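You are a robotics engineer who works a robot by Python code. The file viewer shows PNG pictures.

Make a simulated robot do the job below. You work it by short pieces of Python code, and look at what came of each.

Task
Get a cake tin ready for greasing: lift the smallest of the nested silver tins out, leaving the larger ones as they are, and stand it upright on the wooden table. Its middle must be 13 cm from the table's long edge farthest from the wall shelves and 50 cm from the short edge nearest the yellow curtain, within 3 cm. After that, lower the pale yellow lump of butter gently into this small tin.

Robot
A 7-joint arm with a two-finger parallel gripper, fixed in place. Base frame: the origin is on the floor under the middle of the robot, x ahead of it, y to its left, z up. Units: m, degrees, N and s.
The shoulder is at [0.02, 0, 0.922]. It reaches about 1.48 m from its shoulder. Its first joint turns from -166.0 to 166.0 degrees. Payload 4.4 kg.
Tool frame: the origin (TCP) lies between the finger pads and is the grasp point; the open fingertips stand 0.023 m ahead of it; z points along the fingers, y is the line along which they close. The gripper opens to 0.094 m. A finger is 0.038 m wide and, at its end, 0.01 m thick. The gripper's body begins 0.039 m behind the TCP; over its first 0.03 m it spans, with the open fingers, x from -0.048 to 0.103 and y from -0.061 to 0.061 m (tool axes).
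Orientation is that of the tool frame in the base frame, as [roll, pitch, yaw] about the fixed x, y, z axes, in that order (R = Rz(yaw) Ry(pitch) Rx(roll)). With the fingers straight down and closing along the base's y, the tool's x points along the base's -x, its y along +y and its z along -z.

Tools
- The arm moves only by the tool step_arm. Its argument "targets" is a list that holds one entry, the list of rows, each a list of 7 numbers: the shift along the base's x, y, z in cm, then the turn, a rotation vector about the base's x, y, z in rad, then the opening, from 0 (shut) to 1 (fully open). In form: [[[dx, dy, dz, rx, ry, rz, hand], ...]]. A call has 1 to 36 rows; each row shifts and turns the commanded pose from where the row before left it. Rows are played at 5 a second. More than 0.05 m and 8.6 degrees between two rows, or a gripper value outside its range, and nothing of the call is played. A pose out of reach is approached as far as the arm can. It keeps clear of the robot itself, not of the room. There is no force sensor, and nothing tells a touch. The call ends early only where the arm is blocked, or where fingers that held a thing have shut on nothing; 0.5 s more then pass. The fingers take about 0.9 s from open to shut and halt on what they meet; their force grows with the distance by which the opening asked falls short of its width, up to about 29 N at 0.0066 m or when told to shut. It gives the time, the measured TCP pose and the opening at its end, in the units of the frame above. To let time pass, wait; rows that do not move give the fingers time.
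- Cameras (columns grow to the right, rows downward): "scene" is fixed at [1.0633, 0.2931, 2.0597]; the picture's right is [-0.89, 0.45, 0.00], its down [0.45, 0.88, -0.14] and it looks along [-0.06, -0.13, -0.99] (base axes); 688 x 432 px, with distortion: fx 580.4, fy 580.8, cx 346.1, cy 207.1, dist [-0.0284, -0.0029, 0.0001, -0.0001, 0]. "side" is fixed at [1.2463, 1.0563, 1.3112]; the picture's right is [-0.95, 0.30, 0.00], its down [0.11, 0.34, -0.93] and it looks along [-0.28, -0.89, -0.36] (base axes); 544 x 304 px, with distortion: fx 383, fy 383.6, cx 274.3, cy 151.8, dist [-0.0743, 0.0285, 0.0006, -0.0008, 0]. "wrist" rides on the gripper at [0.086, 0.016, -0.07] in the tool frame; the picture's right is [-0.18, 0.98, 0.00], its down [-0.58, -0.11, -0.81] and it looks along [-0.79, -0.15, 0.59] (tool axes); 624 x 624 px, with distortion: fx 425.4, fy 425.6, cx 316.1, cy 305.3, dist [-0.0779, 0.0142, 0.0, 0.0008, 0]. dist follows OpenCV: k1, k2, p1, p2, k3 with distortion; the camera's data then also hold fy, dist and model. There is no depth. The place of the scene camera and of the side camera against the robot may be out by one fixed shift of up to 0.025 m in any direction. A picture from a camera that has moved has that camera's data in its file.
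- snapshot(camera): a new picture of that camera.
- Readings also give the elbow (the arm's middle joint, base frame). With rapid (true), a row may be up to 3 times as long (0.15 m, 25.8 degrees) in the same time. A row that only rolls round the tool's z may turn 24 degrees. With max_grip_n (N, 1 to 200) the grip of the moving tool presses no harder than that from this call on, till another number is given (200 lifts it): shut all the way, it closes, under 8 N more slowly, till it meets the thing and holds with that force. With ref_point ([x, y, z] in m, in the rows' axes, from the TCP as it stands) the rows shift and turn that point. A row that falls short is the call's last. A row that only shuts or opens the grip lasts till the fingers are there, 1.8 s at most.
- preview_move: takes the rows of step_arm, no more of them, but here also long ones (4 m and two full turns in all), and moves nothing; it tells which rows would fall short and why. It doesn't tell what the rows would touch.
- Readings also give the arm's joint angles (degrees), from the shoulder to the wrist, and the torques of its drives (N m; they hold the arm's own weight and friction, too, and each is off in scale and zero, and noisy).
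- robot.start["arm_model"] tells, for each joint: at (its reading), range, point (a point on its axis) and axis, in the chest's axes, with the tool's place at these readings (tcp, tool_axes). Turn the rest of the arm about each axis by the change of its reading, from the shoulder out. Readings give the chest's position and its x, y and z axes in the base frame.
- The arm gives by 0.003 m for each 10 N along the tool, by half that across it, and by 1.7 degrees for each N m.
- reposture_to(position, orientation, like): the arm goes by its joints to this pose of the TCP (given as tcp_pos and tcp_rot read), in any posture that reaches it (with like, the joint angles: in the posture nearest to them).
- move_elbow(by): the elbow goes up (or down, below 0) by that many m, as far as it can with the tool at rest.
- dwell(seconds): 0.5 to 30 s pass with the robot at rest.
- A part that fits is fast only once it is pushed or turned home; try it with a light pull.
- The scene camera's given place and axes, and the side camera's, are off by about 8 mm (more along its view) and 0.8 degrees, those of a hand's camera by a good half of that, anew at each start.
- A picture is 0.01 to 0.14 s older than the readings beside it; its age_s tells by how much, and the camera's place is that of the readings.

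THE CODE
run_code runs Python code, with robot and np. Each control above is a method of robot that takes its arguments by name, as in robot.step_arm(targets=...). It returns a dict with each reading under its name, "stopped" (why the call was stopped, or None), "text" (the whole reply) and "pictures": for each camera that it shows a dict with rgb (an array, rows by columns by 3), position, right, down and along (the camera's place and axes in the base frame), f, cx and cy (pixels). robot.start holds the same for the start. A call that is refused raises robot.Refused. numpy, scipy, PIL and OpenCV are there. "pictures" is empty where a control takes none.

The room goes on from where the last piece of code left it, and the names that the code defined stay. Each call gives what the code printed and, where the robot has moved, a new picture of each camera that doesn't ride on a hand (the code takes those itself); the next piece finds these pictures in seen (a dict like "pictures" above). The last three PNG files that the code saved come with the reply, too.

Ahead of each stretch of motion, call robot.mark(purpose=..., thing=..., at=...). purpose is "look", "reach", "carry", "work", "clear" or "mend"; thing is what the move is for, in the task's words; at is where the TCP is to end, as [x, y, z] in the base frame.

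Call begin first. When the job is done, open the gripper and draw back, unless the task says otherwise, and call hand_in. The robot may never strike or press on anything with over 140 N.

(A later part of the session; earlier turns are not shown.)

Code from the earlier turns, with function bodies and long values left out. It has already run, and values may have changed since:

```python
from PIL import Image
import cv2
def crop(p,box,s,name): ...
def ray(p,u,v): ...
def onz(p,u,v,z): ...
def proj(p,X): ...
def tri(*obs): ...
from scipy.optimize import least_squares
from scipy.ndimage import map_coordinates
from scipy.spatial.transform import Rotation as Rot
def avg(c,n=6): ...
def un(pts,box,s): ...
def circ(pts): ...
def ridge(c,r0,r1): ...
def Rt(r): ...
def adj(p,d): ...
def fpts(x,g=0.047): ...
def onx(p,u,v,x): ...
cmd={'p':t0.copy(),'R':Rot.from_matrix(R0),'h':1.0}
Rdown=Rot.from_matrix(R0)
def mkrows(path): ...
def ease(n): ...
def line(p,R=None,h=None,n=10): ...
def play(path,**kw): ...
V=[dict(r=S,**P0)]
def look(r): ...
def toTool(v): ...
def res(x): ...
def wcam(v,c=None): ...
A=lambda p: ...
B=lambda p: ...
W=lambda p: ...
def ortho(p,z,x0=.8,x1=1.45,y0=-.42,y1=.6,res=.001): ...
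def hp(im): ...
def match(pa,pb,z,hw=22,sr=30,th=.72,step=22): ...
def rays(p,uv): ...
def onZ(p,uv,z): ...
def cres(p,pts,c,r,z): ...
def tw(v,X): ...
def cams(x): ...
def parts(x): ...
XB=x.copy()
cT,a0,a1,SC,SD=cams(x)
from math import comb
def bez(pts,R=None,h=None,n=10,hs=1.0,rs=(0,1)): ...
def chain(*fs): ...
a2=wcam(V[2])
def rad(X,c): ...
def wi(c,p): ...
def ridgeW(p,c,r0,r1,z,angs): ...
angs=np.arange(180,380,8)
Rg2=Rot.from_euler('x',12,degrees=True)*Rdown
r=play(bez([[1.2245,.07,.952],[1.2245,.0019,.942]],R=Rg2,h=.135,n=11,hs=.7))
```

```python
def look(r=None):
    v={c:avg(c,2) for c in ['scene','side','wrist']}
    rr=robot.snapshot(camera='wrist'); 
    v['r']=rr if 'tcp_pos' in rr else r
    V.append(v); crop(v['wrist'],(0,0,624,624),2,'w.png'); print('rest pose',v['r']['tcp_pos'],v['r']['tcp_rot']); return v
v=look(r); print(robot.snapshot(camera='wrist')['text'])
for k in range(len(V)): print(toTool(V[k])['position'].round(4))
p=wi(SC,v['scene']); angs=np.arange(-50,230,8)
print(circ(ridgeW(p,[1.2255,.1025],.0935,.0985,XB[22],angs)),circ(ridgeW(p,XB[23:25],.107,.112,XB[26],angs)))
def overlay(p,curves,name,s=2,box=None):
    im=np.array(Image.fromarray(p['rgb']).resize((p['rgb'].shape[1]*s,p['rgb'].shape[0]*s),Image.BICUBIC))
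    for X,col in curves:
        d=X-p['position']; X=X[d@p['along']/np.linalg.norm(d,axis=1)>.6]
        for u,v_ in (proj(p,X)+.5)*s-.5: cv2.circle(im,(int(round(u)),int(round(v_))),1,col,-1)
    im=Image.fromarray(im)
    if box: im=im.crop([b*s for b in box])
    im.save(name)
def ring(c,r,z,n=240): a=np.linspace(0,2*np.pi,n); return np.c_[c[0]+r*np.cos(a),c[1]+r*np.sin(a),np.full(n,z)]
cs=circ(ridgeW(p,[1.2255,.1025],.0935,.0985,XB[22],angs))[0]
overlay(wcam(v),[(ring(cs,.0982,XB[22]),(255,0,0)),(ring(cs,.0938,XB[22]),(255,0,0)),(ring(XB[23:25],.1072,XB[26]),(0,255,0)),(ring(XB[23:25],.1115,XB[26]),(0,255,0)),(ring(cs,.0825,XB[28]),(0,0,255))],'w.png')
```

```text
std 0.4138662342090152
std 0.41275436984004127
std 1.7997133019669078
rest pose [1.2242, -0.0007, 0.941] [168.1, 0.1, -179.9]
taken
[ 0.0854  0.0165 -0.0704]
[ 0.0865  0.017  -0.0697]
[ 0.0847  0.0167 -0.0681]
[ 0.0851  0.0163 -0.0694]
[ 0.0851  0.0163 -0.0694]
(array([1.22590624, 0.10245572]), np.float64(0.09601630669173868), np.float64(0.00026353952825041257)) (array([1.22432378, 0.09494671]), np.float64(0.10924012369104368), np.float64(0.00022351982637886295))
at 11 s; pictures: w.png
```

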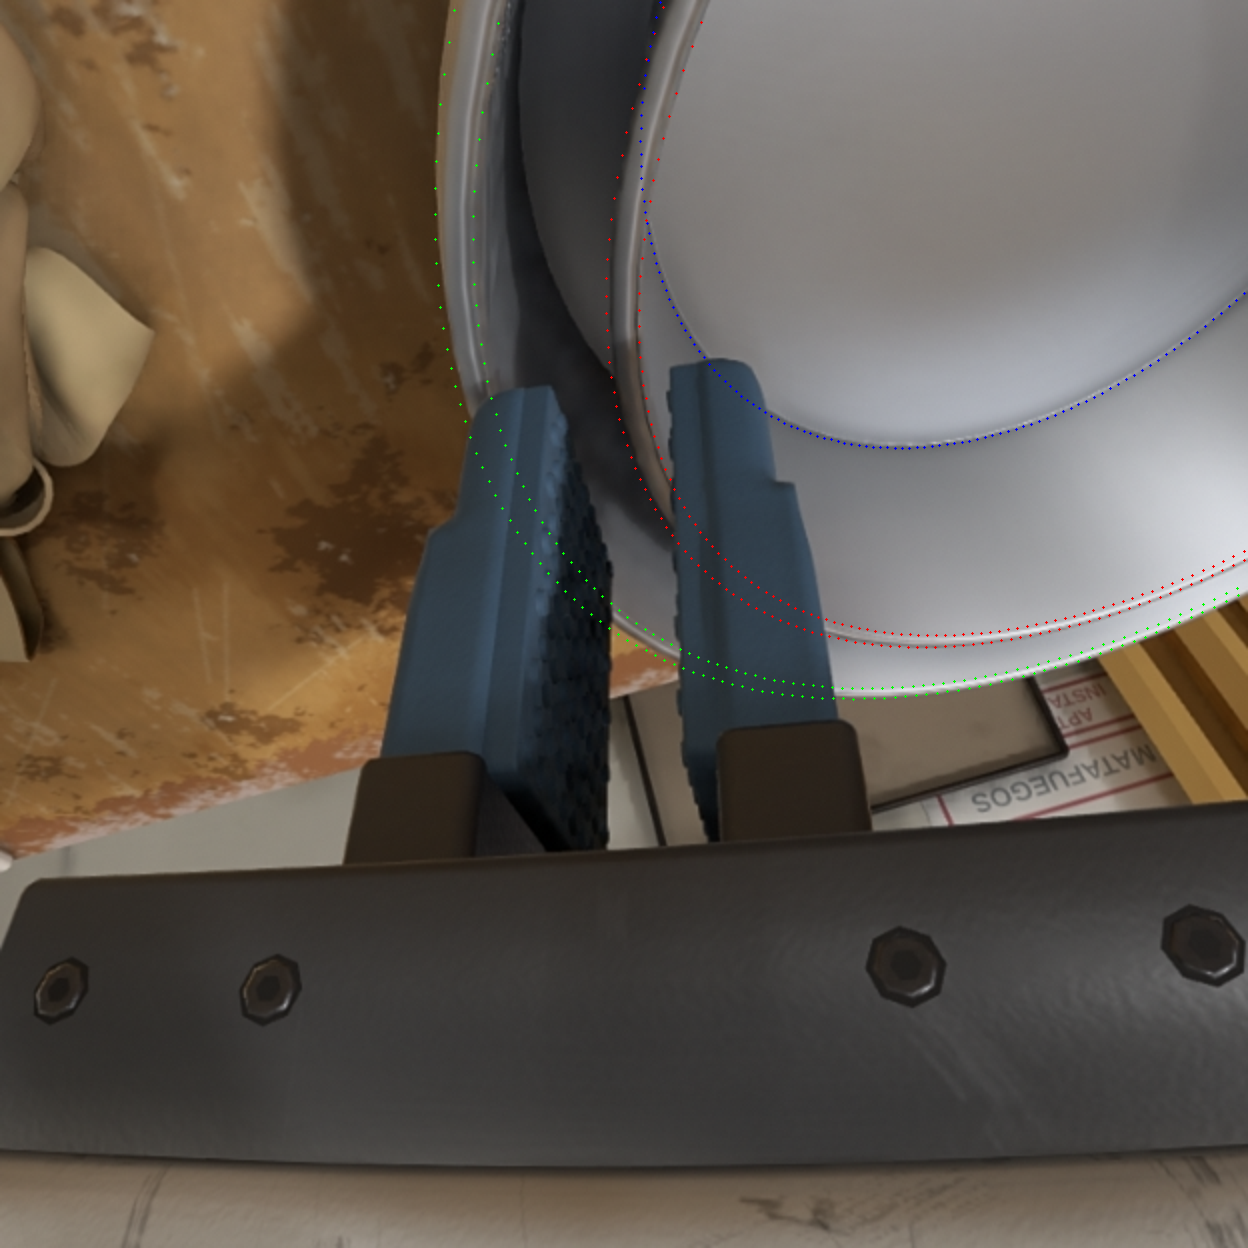

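```python
yt=Rg2.as_matrix()[:,1]; zt_=Rg2.as_matrix()[:,2]; p0=cmd['p'].copy(); ex=np.array([1.,0,0])
path=[(p0+ex*a+yt*b+zt_*c,Rg2,.135) for a,b,c in [(.0007,.0012,.002),(.0015,.002,.006),(.0015,.002,.011),(.0015,.002,.016),(.0015,.0025,.021),(.0015,.003,.025),(.0015,.0032,.0275)]]
robot.mark(purpose='reach',thing='smallest silver tin',at=[1.226,0.008,0.914])
r=play(path)
v=look(r)
overlay(wcam(v),[(ring(cs,.0982,XB[22]),(255,0,0)),(ring(cs,.0938,XB[22]),(255,0,0)),(ring(XB[23:25],.1072,XB[26]),(0,255,0)),(ring(XB[23:25],.1115,XB[26]),(0,255,0)),(ring(cs,.0825,XB[28]),(0,0,255))],'w.png')
```

```text
clock: 12.6
tcp_pos: [1.2262, 0.0102, 0.9164]
tcp_rot: [168.1, 0.1, -179.9]
finger_gap: 0.013
joint angles: [1.2, 54.8, 7.1, 45.9, 12.4, 72.7, -5.2]
joint torques: [-2.22, -106.69, -69.76, -20.44, 0.53, 0.28, -0.06]
elbow: [0.6176, -0.0136, 1.2336]
joints allow a turn about the tool's z of: [170.0, -160.0]
chest position: [0.0005, 0.0003, 0.9228]
chest axes: [[1.0, 0.0, 0.0], [0.0, 1.0, 0.0], [0.0, 0.0, 1.0]]
stopped None cmd [1.226  0.0107 0.9158]
std 0.4139795076083836
std 0.4126777767027864
std 2.9029079005040543
rest pose [1.2262, 0.0102, 0.9164] [168.1, 0.1, -179.9]
at 13 s; pictures: scene, side, w.png
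```

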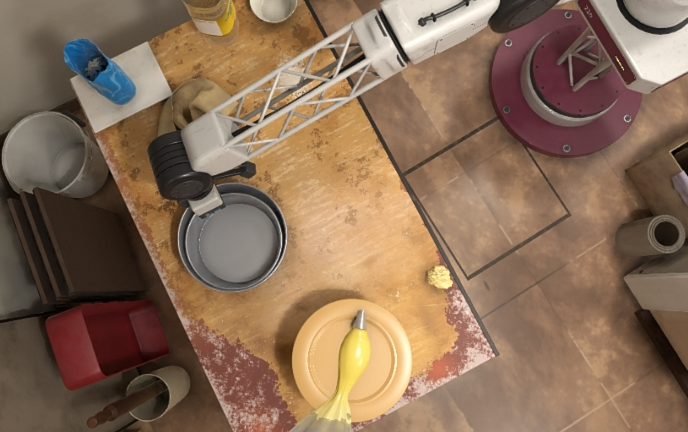

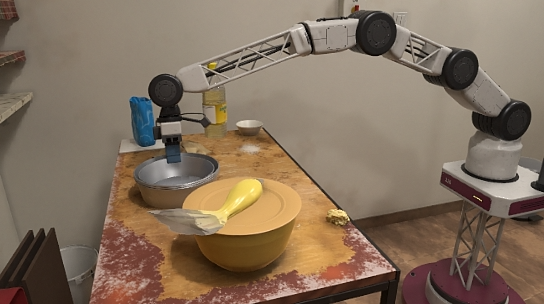

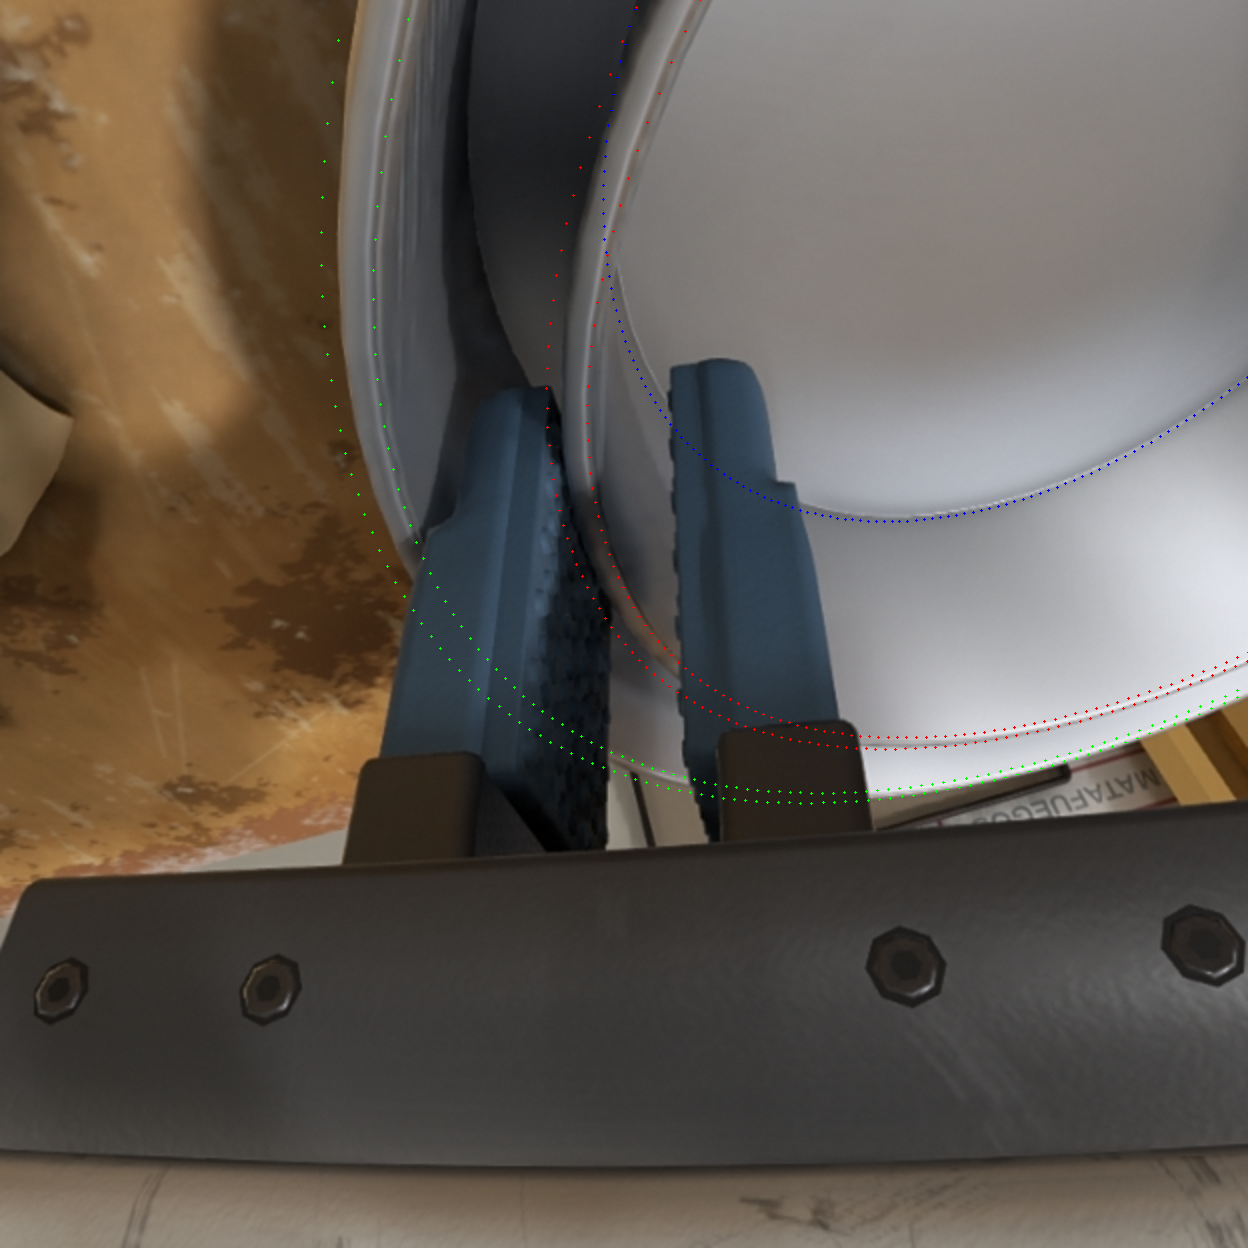

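```python
p0=cmd['p'].copy()
robot.mark(purpose='reach',thing='smallest silver tin',at=list(p0-yt*.0045))
r=play([(p0-yt*b,Rg2,0.) for b in [.001,.003,.0045,.0045]])
v=look(r)
overlay(wcam(v),[(ring(cs,.0982,XB[22]),(255,0,0)),(ring(cs,.0938,XB[22]),(255,0,0)),(ring(XB[23:25],.1072,XB[26]),(0,255,0)),(ring(XB[23:25],.1115,XB[26]),(0,255,0)),(ring(cs,.0825,XB[28]),(0,0,255))],'w.png')
vg=v
```

```text
clock: 13.5
tcp_pos: [1.227, 0.0068, 0.9156]
tcp_rot: [167.6, 0.0, -179.6]
finger_gap: 0.0053
joint angles: [1.5, 54.9, 7.0, 45.8, 12.9, 73.0, -5.7]
joint torques: [4.83, -102.28, -67.17, -19.5, -0.5, 0.15, 0.09]
elbow: [0.6192, -0.0141, 1.2302]
joints allow a turn about the tool's z of: [170.0, -160.0]
chest position: [0.0005, 0.0003, 0.9228]
chest axes: [[1.0, 0.0001, 0.0], [-0.0001, 1.0, 0.0], [0.0, 0.0, 1.0]]
stopped None cmd [1.226  0.0063 0.9148]
std 0.412666209086994
std 0.4137097684468524
std 2.03387257218387
rest pose [1.227, 0.0068, 0.9156] [167.6, 0.0, -179.6]
at 14 s; pictures: scene, side, w.png
```

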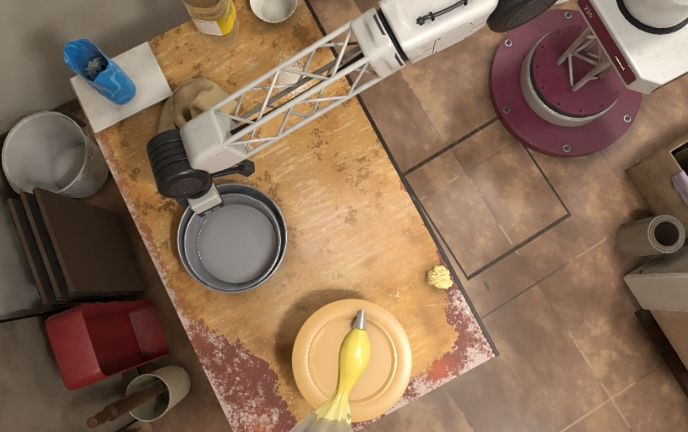

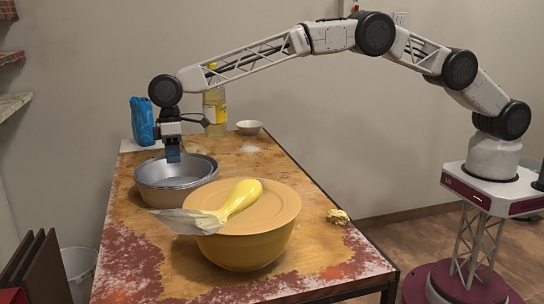

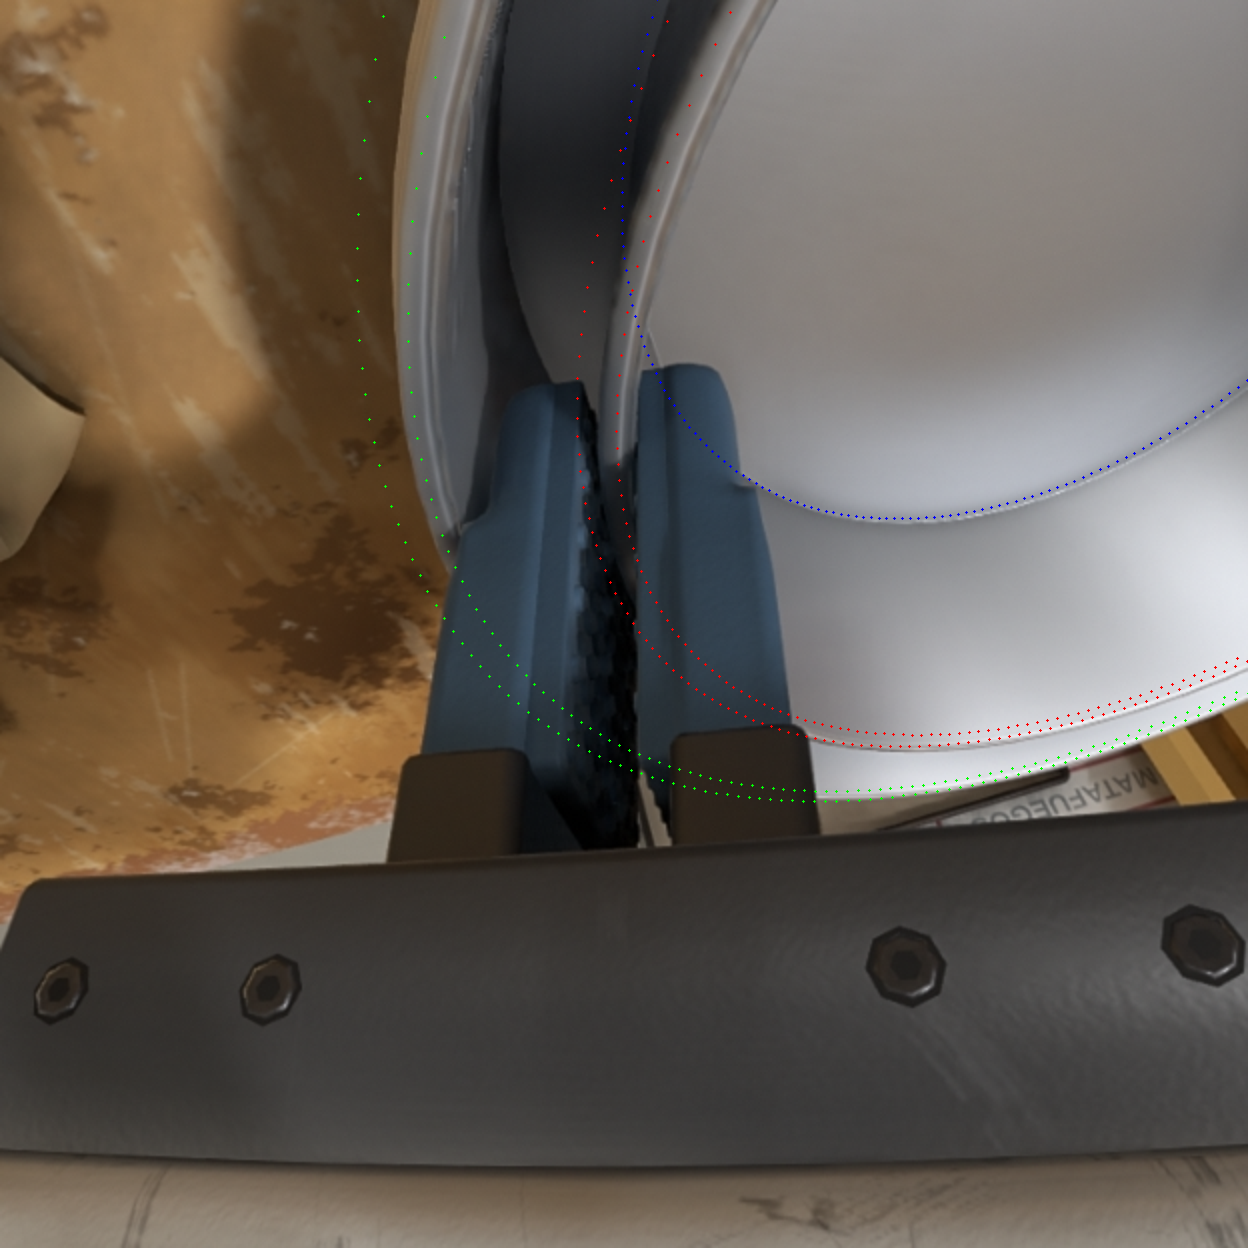

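```python
Rg3=Rot.from_euler('x',16,degrees=True)*Rdown
robot.mark(purpose='carry',thing='smallest silver tin',at=[0.98,-0.037,0.905])
r=play(line(cmd['p']+[0,-.001,.035],R=Rg3,n=7))
v=look(r)
p=wi(SC,v['scene'])
Image.fromarray(np.hstack([ortho(wi(SC,vv['scene']),.905,1.1,1.35,-.03,.22,.0004) for vv in (V[0],vg,v)])).save('a.png')
crop(v['side'],(120,115,230,215),10,'b.png')
```

```text
clock: 15.4
tcp_pos: [1.226, 0.0055, 0.9505]
tcp_rot: [164.0, 0.0, 180.0]
finger_gap: 0.0051
joint angles: [2.1, 54.4, 6.3, 45.1, 16.6, 75.4, -6.3]
joint torques: [-0.66, -110.36, -73.44, -21.83, 0.59, 0.03, 0.03]
elbow: [0.6128, -0.0239, 1.2434]
joints allow a turn about the tool's z of: [170.0, -160.0]
chest position: [0.0005, 0.0003, 0.9228]
chest axes: [[1.0, 0.0, 0.0], [0.0, 1.0, 0.0], [0.0, 0.0, 1.0]]
stopped None cmd [1.226  0.0053 0.9498]
std 0.41364922032012635
std 0.4127533620356037
std 6.440065643491124
rest pose [1.226, 0.0055, 0.9505] [164.0, 0.0, 180.0]
at 15 s; pictures: scene, side, w.png, a.png, b.png
```

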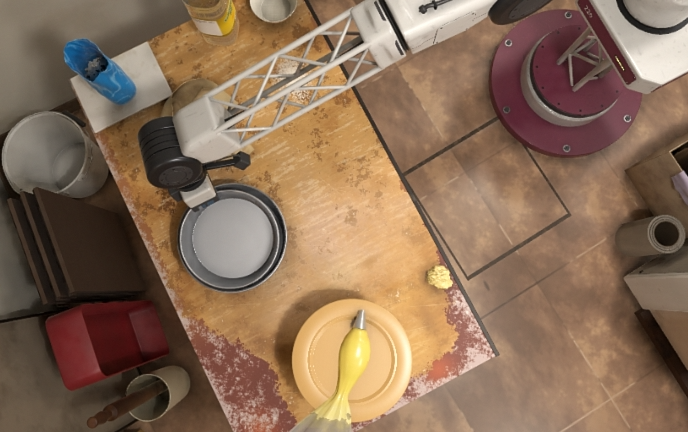

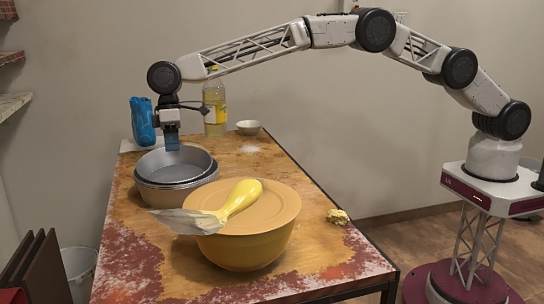

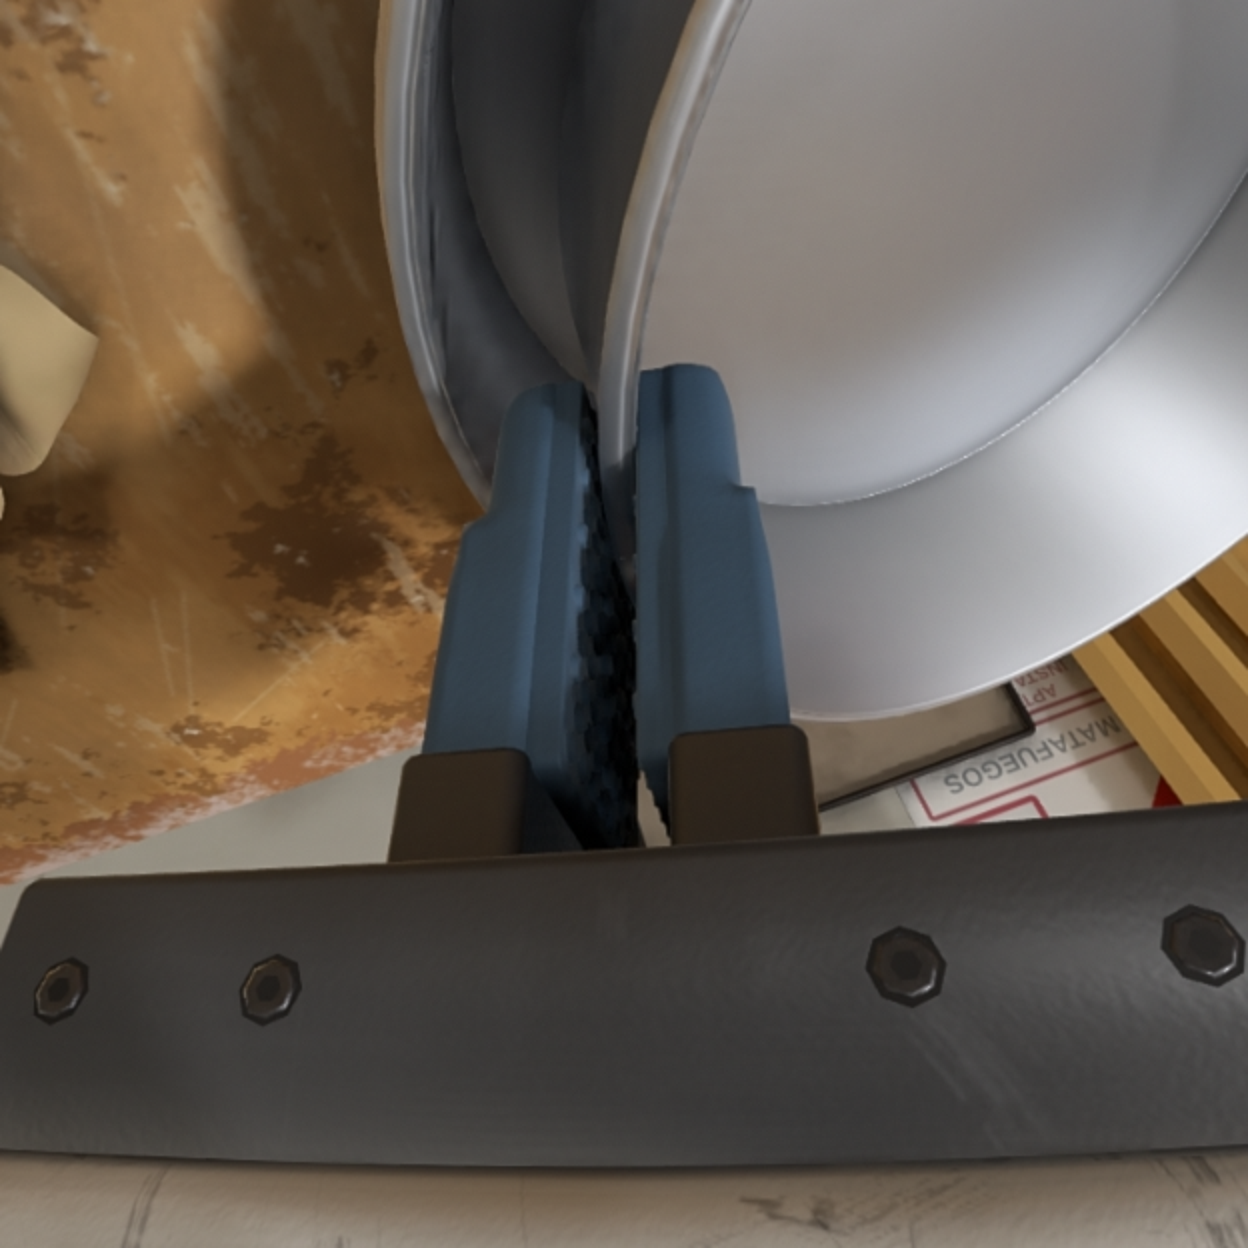

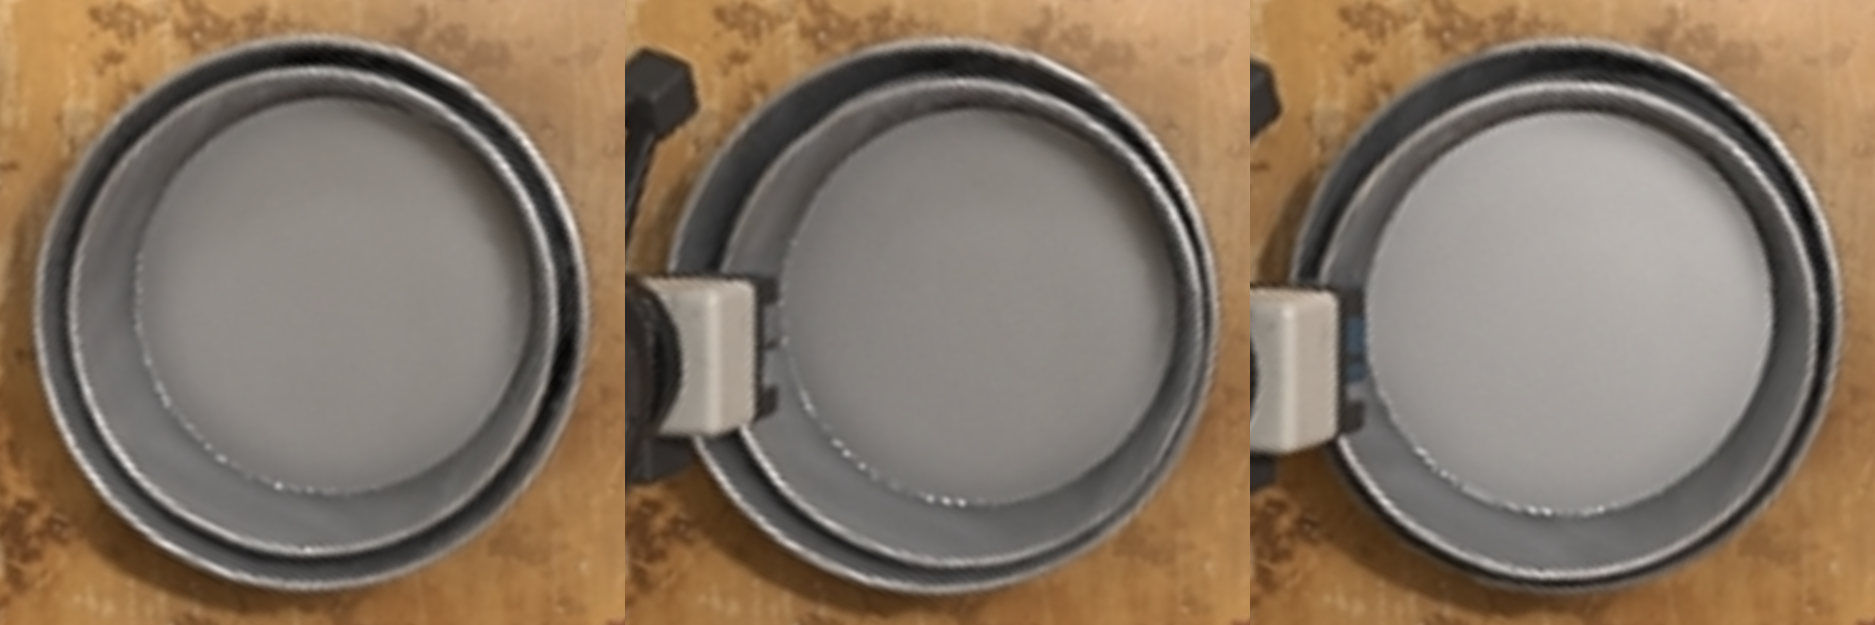

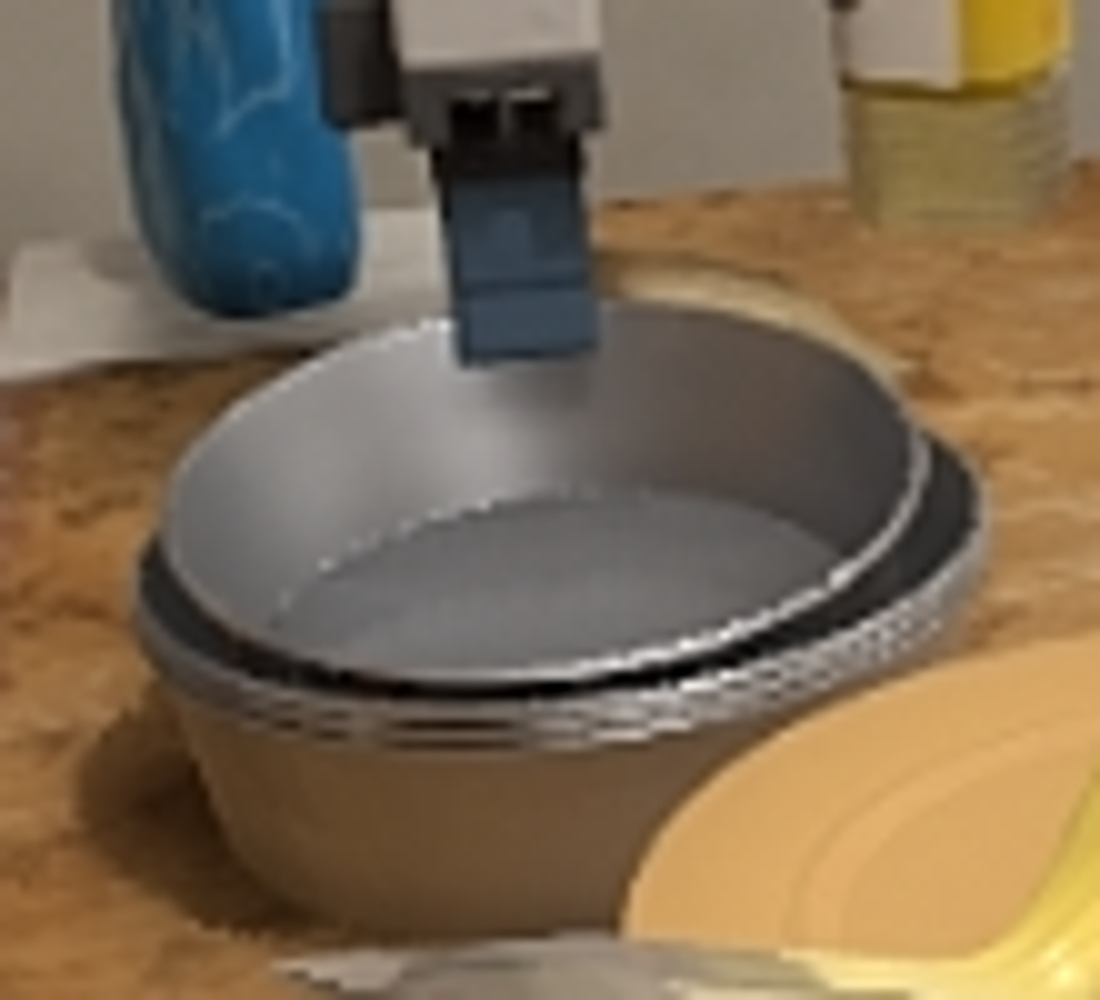

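```python
def local(p,c,R):
    q=dict(p); q['position']=R.T@(p['position']-c)
    for k in ['right','down','along']: q[k]=R.T@p[k]
    return q
H=XB[22]-XB[28]
def fit_tin(obs,x0):
    def f(x):
        R=Rot.from_rotvec([x[3],x[4],0]).as_matrix()
        return np.concatenate([cres(local(p,x[:3],R),pts,np.zeros(2),r,z)/sg for p,pts,r,z,sg in obs])
    s=least_squares(f,x0,x_scale=.01,loss='soft_l1'); print('tin rim centre',s.x[:3].round(4),'tilt',np.degrees(s.x[3:]).round(1),'rms',np.sqrt(np.mean(s.fun**2)).round(2)); return s.x
a=wcam(v)
obs=[(a,W([(770,503),(870,496),(990,442),(1100,357),(1180,265),(1240,185)]),.0825,-H,2),
     (a,W([(800,716),(870,719),(980,692),(1100,636),(1230,550)]),.097,.0013,2),
     (a,W([(695,0),(655,105),(625,215),(605,320)]),.0982,0,3),
     (SD,un([(168,525),(230,428),(400,330),(700,307),(850,365),(921,460),(840,578),(690,642),(480,678),(260,635)],(120,115),10),.096,.001,1)]
xt=fit_tin(obs,[1.228,.1,.925,-.15,0])
print(circ(ridgeW(wi(SC,v['scene']),[1.226,.097],.107,.112,XB[26],np.arange(50,240,8))))
```

```text
tin rim centre [1.2283 0.1027 0.9255] tilt [-7.8  0.2] rms 0.39
(array([1.22622593, 0.09571423]), np.float64(0.10990158036204416), np.float64(0.0004297104451953737))
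at 15 s; pictures: none, as the robot has not moved
```

```python
off=cmd['R'].inv().apply(xt[:3]-np.array(v['r']['tcp_pos']))
Rg4=Rot.from_euler('x',23.8,degrees=True)*Rdown
goal=np.array([.978,.0615,.8905])
c0=cmd['p']+cmd['R'].apply(off)
pts=np.array([c0,[1.228,.098,1.01],[1.228,.098,1.03],[.978,.0615,1.03],[.978,.0615,1.01],goal]); k=5
path=[];mind=9
big=ring([1.226,.096],.1095,.9074,120)
for s_ in ease(28):
    c=sum(comb(k,i)*s_**i*(1-s_)**(k-i)*pts[i] for i in range(k+1))
    a_=16+7.8*min(1,s_/.13); R=Rot.from_euler('x',a_,degrees=True)*Rdown
    path.append((c-R.apply(off),R,0.))
    T=Rot.from_euler('x',a_-23.8,degrees=True).apply(np.vstack([ring([0,0],.098-.014*f,-.054*f,90) for f in np.linspace(0,1,6)]))+c
    mind=min(mind,np.linalg.norm(T[:,None]-big[None],axis=2).min())
print('min clearance',mind,path[-1][0])
pv=robot.preview_move(targets=[mkrows(path)]); print(pv['text'])
if mind>.01 and 'every row is in reach' in pv['text']:
    robot.mark(purpose='carry',thing='smallest silver tin',at=[float(q) for q in path[-1][0]])
    r=play(path); v=look(r)
    crop(v['side'],(200,120,320,220),9,'b.png')
    Image.fromarray(ortho(wi(SC,v['scene']),.891,.83,1.35,-.1,.25,.0005)).save('a.png')
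```

```text
min clearance 0.008181218584302912 [ 0.97569125 -0.03823701  0.90206784]
every row is in reach
at 15 s; pictures: scene, side
```

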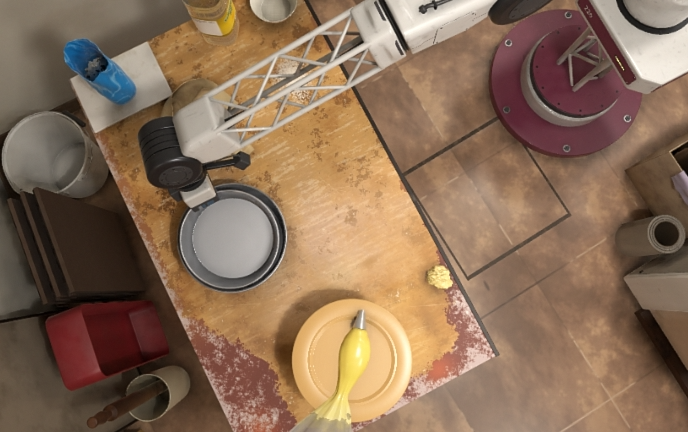

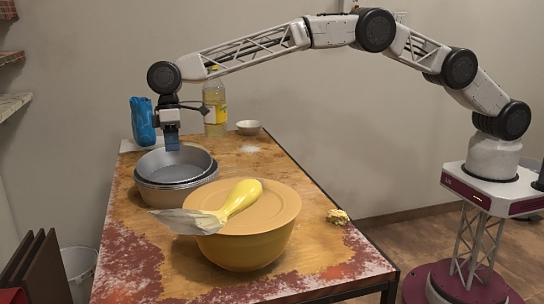

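```python
pts=np.array([c0,[1.228,.096,.99],[1.228,.096,1.02],[1.2,.093,1.03],[.978,.0615,1.03],[.978,.0615,1.0],goal]); k=6
path=[];ds=[]
for s_ in ease(28):
    c=sum(comb(k,i)*s_**i*(1-s_)**(k-i)*pts[i] for i in range(k+1))
    a_=16+7.8*min(1,s_/.13); R=Rot.from_euler('x',a_,degrees=True)*Rdown
    path.append((c-R.apply(off),R,0.))
    T=Rot.from_euler('x',a_-23.8,degrees=True).apply(np.vstack([ring([0,0],.095-.012*f,-.054*f,90) for f in np.linspace(0,1,12)]))+c
    ds.append(np.linalg.norm(T[:,None]-big[None],axis=2).min())
print(np.round(ds,3))
if min(ds)>.007 and min(ds[6:])>.018:
    robot.mark(purpose='carry',thing='smallest silver tin',at=[float(q) for q in path[-1][0]])
    r=play(path); v=look(r)
    crop(v['side'],(200,120,320,220),9,'b.png')
    Image.fromarray(ortho(wi(SC,v['scene']),.891,.83,1.35,-.1,.25,.0005)).save('a.png')
```

```text
[0.01  0.012 0.014 0.017 0.02  0.023 0.026 0.031 0.035 0.039 0.045 0.051
 0.054 0.056 0.055 0.052 0.047 0.04  0.038 0.042 0.047 0.049 0.049 0.047
 0.046 0.047 0.048 0.049]
clock: 21.2
tcp_pos: [0.9764, -0.0394, 0.9033]
tcp_rot: [156.0, 0.2, 179.8]
finger_gap: 0.0051
joint angles: [6.7, 28.9, 17.8, 81.8, 28.6, 57.7, -23.3]
joint torques: [-0.54, -80.89, -61.34, -18.24, 0.64, 0.27, -0.1]
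elbow: [0.4614, -0.0523, 1.4146]
joints allow a turn about the tool's z of: [190.0, -150.0]
chest position: [0.0005, 0.0003, 0.9228]
chest axes: [[1.0, 0.0, 0.0], [0.0, 1.0, 0.0], [0.0, 0.0, 1.0]]
stopped None cmd [ 0.9757 -0.0382  0.9021]
std 0.4123785395133506
std 0.4138236503482972
std 0.4677184349660311
rest pose [0.9764, -0.0394, 0.9033] [156.0, 0.2, 179.8]
at 21 s; pictures: scene, side, w.png, b.png, a.png
```

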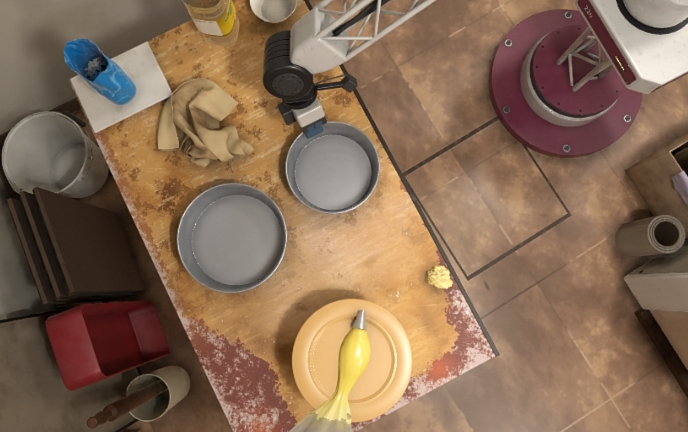

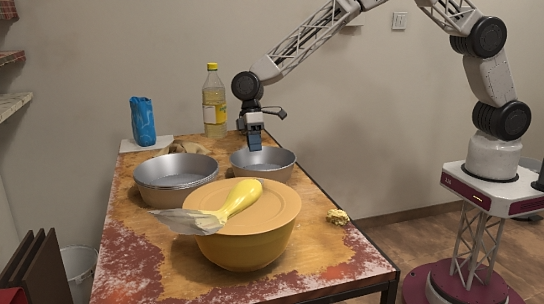

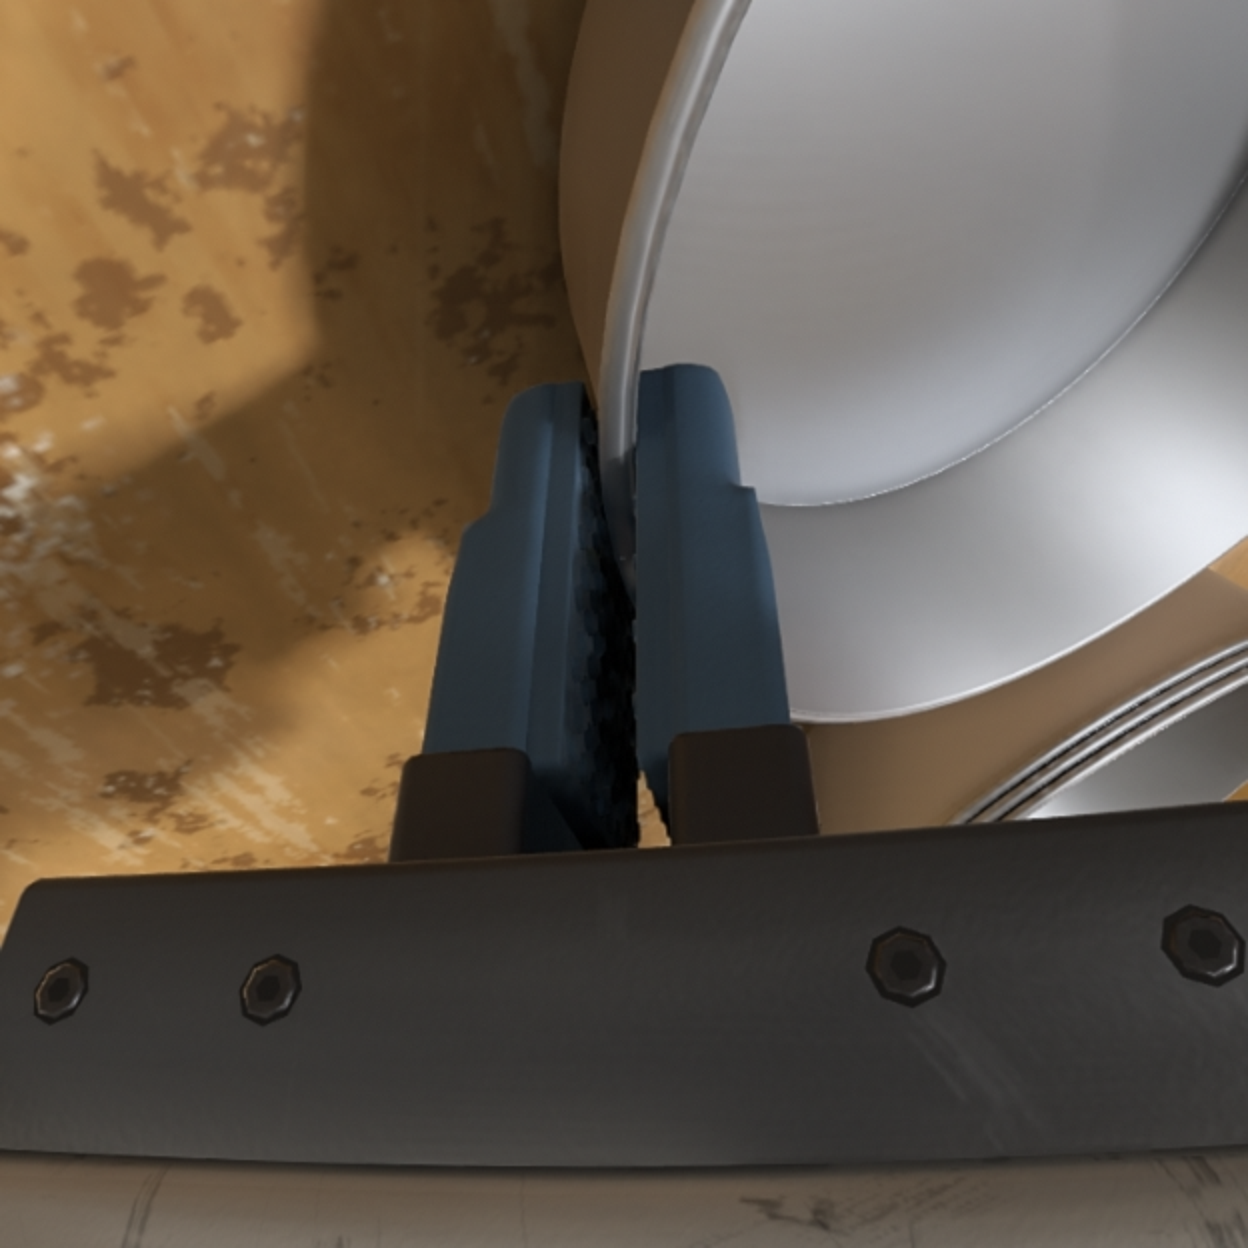

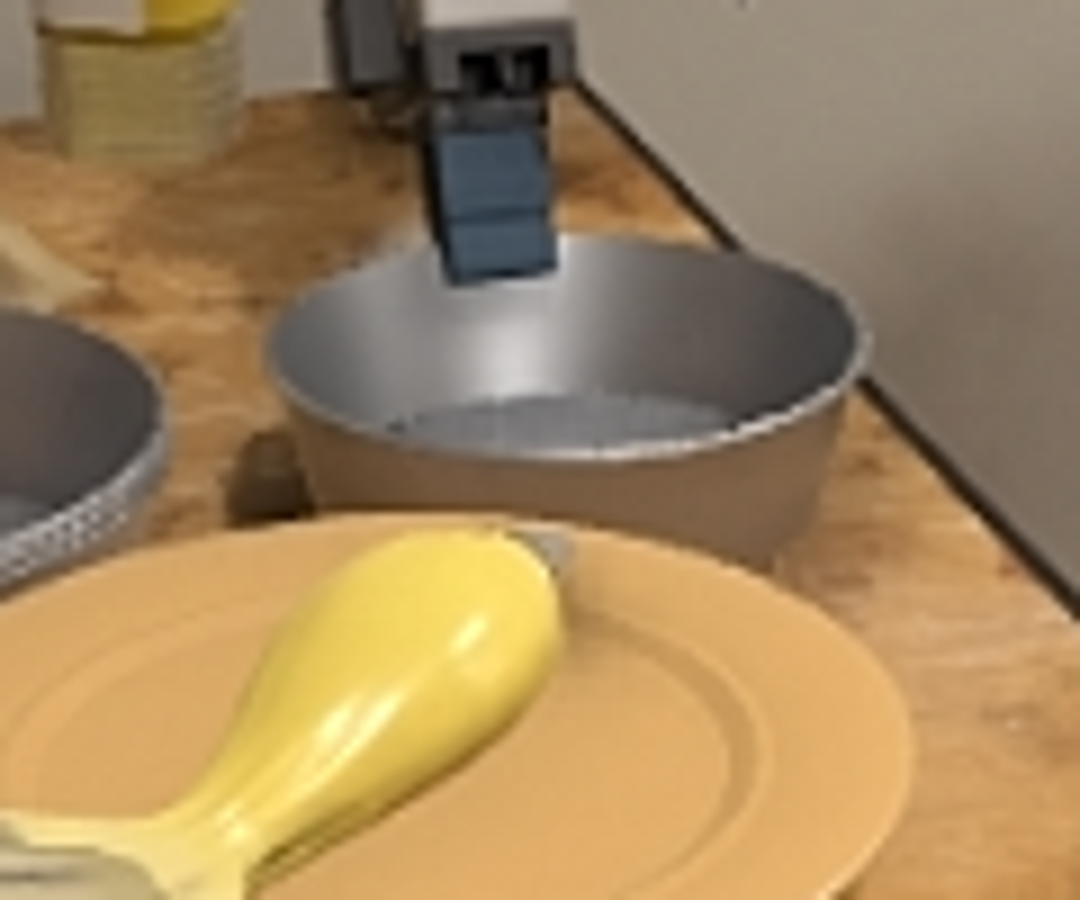

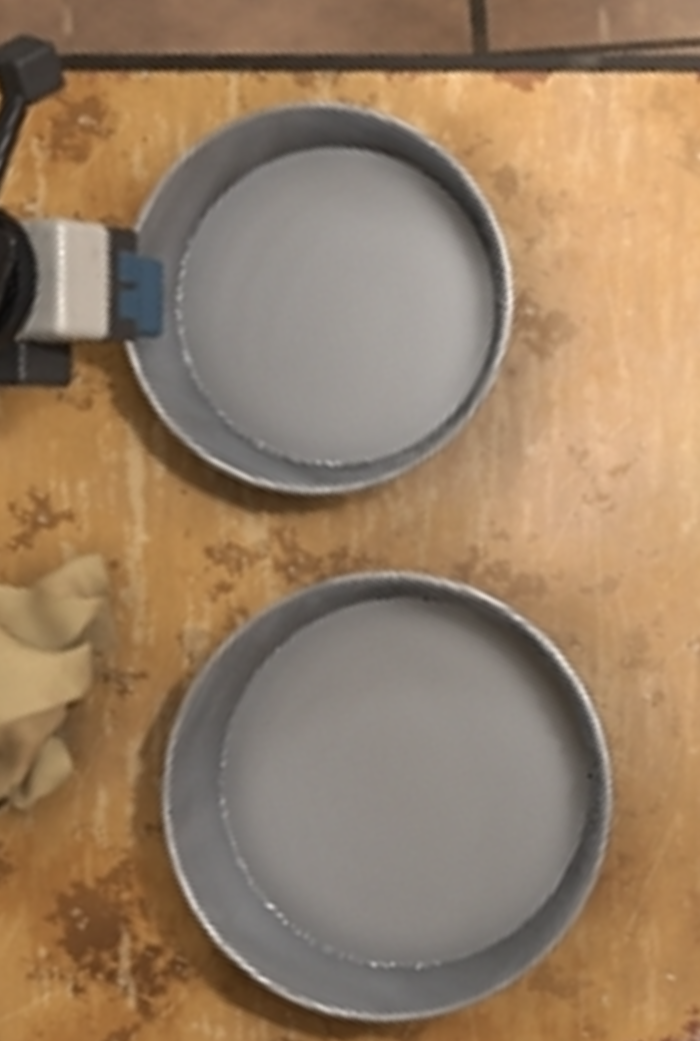

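```python
a=wcam(v)
oa=ortho(SC,.837,.9,1.09,-.14,-.03,.0005)
for z in [.831,.834,.837,.840]:
    o1=hp(ortho(SC,z,.9,1.09,-.15,-.02,.001)); o2=hp(ortho(a,z,.93,1.06,-.125,-.04,.001))
    m=cv2.matchTemplate(o1,o2,cv2.TM_CCOEFF_NORMED); _,mx,_,(u,w_)=cv2.minMaxLoc(m); print(z,round(mx,2),'dy',u-25,'dx',w_-30)
obs=[(a,W([(770,503),(870,496),(990,442),(1100,357),(1180,265),(1240,185)]),.0825,-H,2),
     (a,W([(800,717),(870,720),(980,693),(1100,637),(1230,551)]),.097,.0013,2),
     (a,W([(695,0),(655,105),(625,215),(605,320)]),.0982,0,3),
     (SD,un([(268,350),(330,280),(650,238),(790,275),(864,345),(815,402),(700,442),(590,455),(400,437),(300,397)],(200,120),9),.096,.001,1)]
xt=fit_tin(obs,[.978,.06,.89,0,0])
Image.fromarray(ortho(SC,.855,.83,.94,.31,.42,.000125)).save('a.png')
print(tri((SC,439.5,276.8),(SD,337.5,216.6)))
# butter outline
o=ortho(SC,.853,.83,.94,.31,.42,.00025).astype(int)
m=((o[...,1]>175)&(o[...,1]>.85*o[...,0])&(o[...,1]-o[...,2]>35)).astype(np.uint8); m=cv2.morphologyEx(m,cv2.MORPH_CLOSE,np.ones((21,21)))
cn=max(cv2.findContours(m,cv2.RETR_EXTERNAL,cv2.CHAIN_APPROX_NONE)[0],key=cv2.contourArea)[:,0]
BX=np.c_[.83+cn[:,1]*.00025,.31+cn[:,0]*.00025]; print(BX.min(0),BX.max(0),BX.mean(0))
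for yaw in range(-90,90,15):
    d=np.array([-np.sin(np.radians(yaw)),np.cos(np.radians(yaw))]); print(yaw,round(np.ptp(BX@d),4),end='; ')
bw=W([(585,720),(620,635),(705,598),(790,635),(824,715),(790,803),(735,838),(620,808)])
bs=W([(365,412),(420,366),(560,366),(603,405),(570,446),(470,470)])
for z in [.94,.95,.96,.97]: print(z,circ(onZ(SC,bw,z)),circ(onZ(SD,bs,z)))
```

```text
0.831 0.2 dy -1 dx -3
0.834 0.22 dy -1 dx -2
0.837 0.24 dy -1 dx 0
0.84 0.24 dy -2 dx 2
tin rim centre [0.9781 0.0603 0.8927] tilt [-0. -0.] rms 0.3
(array([0.88361919, 0.36257813, 0.84771688]), [0.0003, 0.0003])
[0.861   0.33875] [0.90725 0.38975] [0.88354261 0.36321875]
-90 0.0463; -75 0.0461; -60 0.0443; -45 0.0451; -30 0.0463; -15 0.0497; 0 0.051; 15 0.0517; 30 0.0527; 45 0.0529; 60 0.0504; 75 0.0451; 0.94 (array([1.12048329, 0.41674183]), np.float64(0.11352607132600046), np.float64(0.0006719945939327373)) (array([1.11538546, 0.39156756]), np.float64(0.11722254466969526), np.float64(0.0010412348924742027))
0.95 (array([1.12006843, 0.4156131 ]), np.float64(0.11252329598912617), np.float64(0.0006660588683550301)) (array([1.11923741, 0.40976476]), np.float64(0.11402090884645733), np.float64(0.0010127962082471845))
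0.96 (array([1.11965357, 0.41448436]), np.float64(0.11152052065225788), np.float64(0.0006601231427772798)) (array([1.12308937, 0.42796197]), np.float64(0.11081927302322264), np.float64(0.0009843575240201148))
0.97 (array([1.11923871, 0.41335563]), np.float64(0.11051774531537566), np.float64(0.0006541874171995849)) (array([1.12694133, 0.44615918]), np.float64(0.10761763719998248), np.float64(0.0009559188397931531))
at 21 s; pictures: a.png
```

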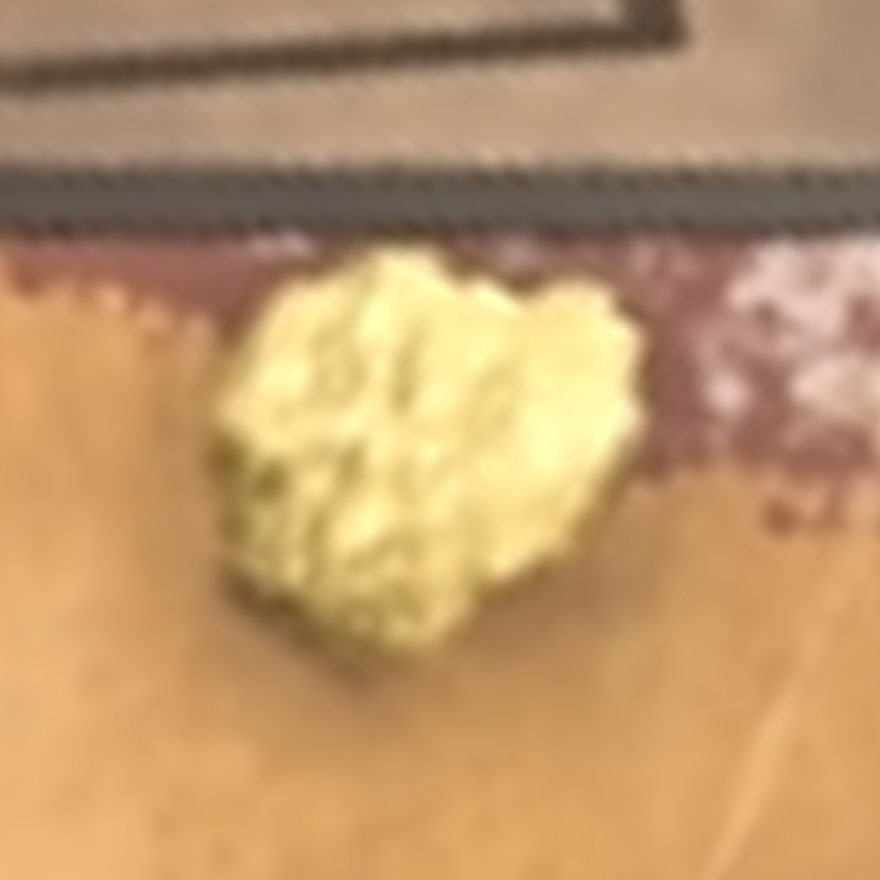

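```python
pz=cmd['p']+[0,0,-.0025]
robot.mark(purpose='carry',thing='smallest silver tin',at=[float(q) for q in pz])
r=play(line(pz,n=2))
robot.mark(purpose='clear',thing='smallest silver tin',at=[float(q) for q in pz])
r=play([(pz,cmd['R'],.3)])
Rb=Rot.from_euler('z',-40,degrees=True)*Rdown
pb=np.array([.8836,.3635,.864])
robot.mark(purpose='reach',thing='pale yellow lump of butter',at=[float(q) for q in pb])
r=play(bez([pz+[0,-.03,.08],[.97,-.02,1.0],[pb[0],pb[1],1.0],[pb[0],pb[1],.96],pb],R=Rb,h=.82,n=24,hs=.7,rs=(.08,.8)))
v=look(r)
crop(v['side'],(290,150,400,250),9,'b.png')
```

```text
clock: 21.9
tcp_pos: [0.9763, -0.0398, 0.9032]
tcp_rot: [155.9, 0.1, 179.9]
finger_gap: 0.0051
joint angles: [6.7, 28.9, 17.8, 81.7, 28.7, 57.9, -23.5]
joint torques: [-0.35, -75.12, -56.57, -16.75, 0.08, -0.43, 0.06]
elbow: [0.4586, -0.0511, 1.4176]
joints allow a turn about the tool's z of: [190.0, -150.0]
chest position: [0.0004, 0.0003, 0.9228]
chest axes: [[1.0, 0.0, 0.0001], [0.0, 1.0, 0.0], [-0.0001, 0.0, 1.0]]
stopped None cmd [ 0.9757 -0.0382  0.8996]
clock: 22.7
tcp_pos: [0.9769, -0.0386, 0.9009]
tcp_rot: [156.3, -0.2, 179.9]
finger_gap: 0.0281
joint angles: [6.6, 29.1, 17.8, 81.6, 28.2, 57.7, -23.1]
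joint torques: [-0.83, -82.24, -61.78, -18.06, 0.62, 0.19, 0.0]
elbow: [0.4618, -0.0504, 1.4153]
joints allow a turn about the tool's z of: [190.0, -150.0]
chest position: [0.0005, 0.0003, 0.9228]
chest axes: [[1.0, 0.0, 0.0], [0.0, 1.0, 0.0], [0.0, 0.0, 1.0]]
stopped None cmd [ 0.9757 -0.0382  0.8996]
Traceback (most recent call last):
  File "code20", line 9, in <module>
    r=play(bez([pz+[0,-.03,.08],[.97,-.02,1.0],[pb[0],pb[1],1.0],[pb[0],pb[1],.96],pb],R=Rb,h=.82,n=24,hs=.7,rs=(.08,.8)))
  File "code5", line 16, in play
    r=robot.step_arm(targets=[mkrows(path)],**kw)
Refused: row 12 steps farther than a row can; nothing moved
at 23 s; pictures: scene, side
```

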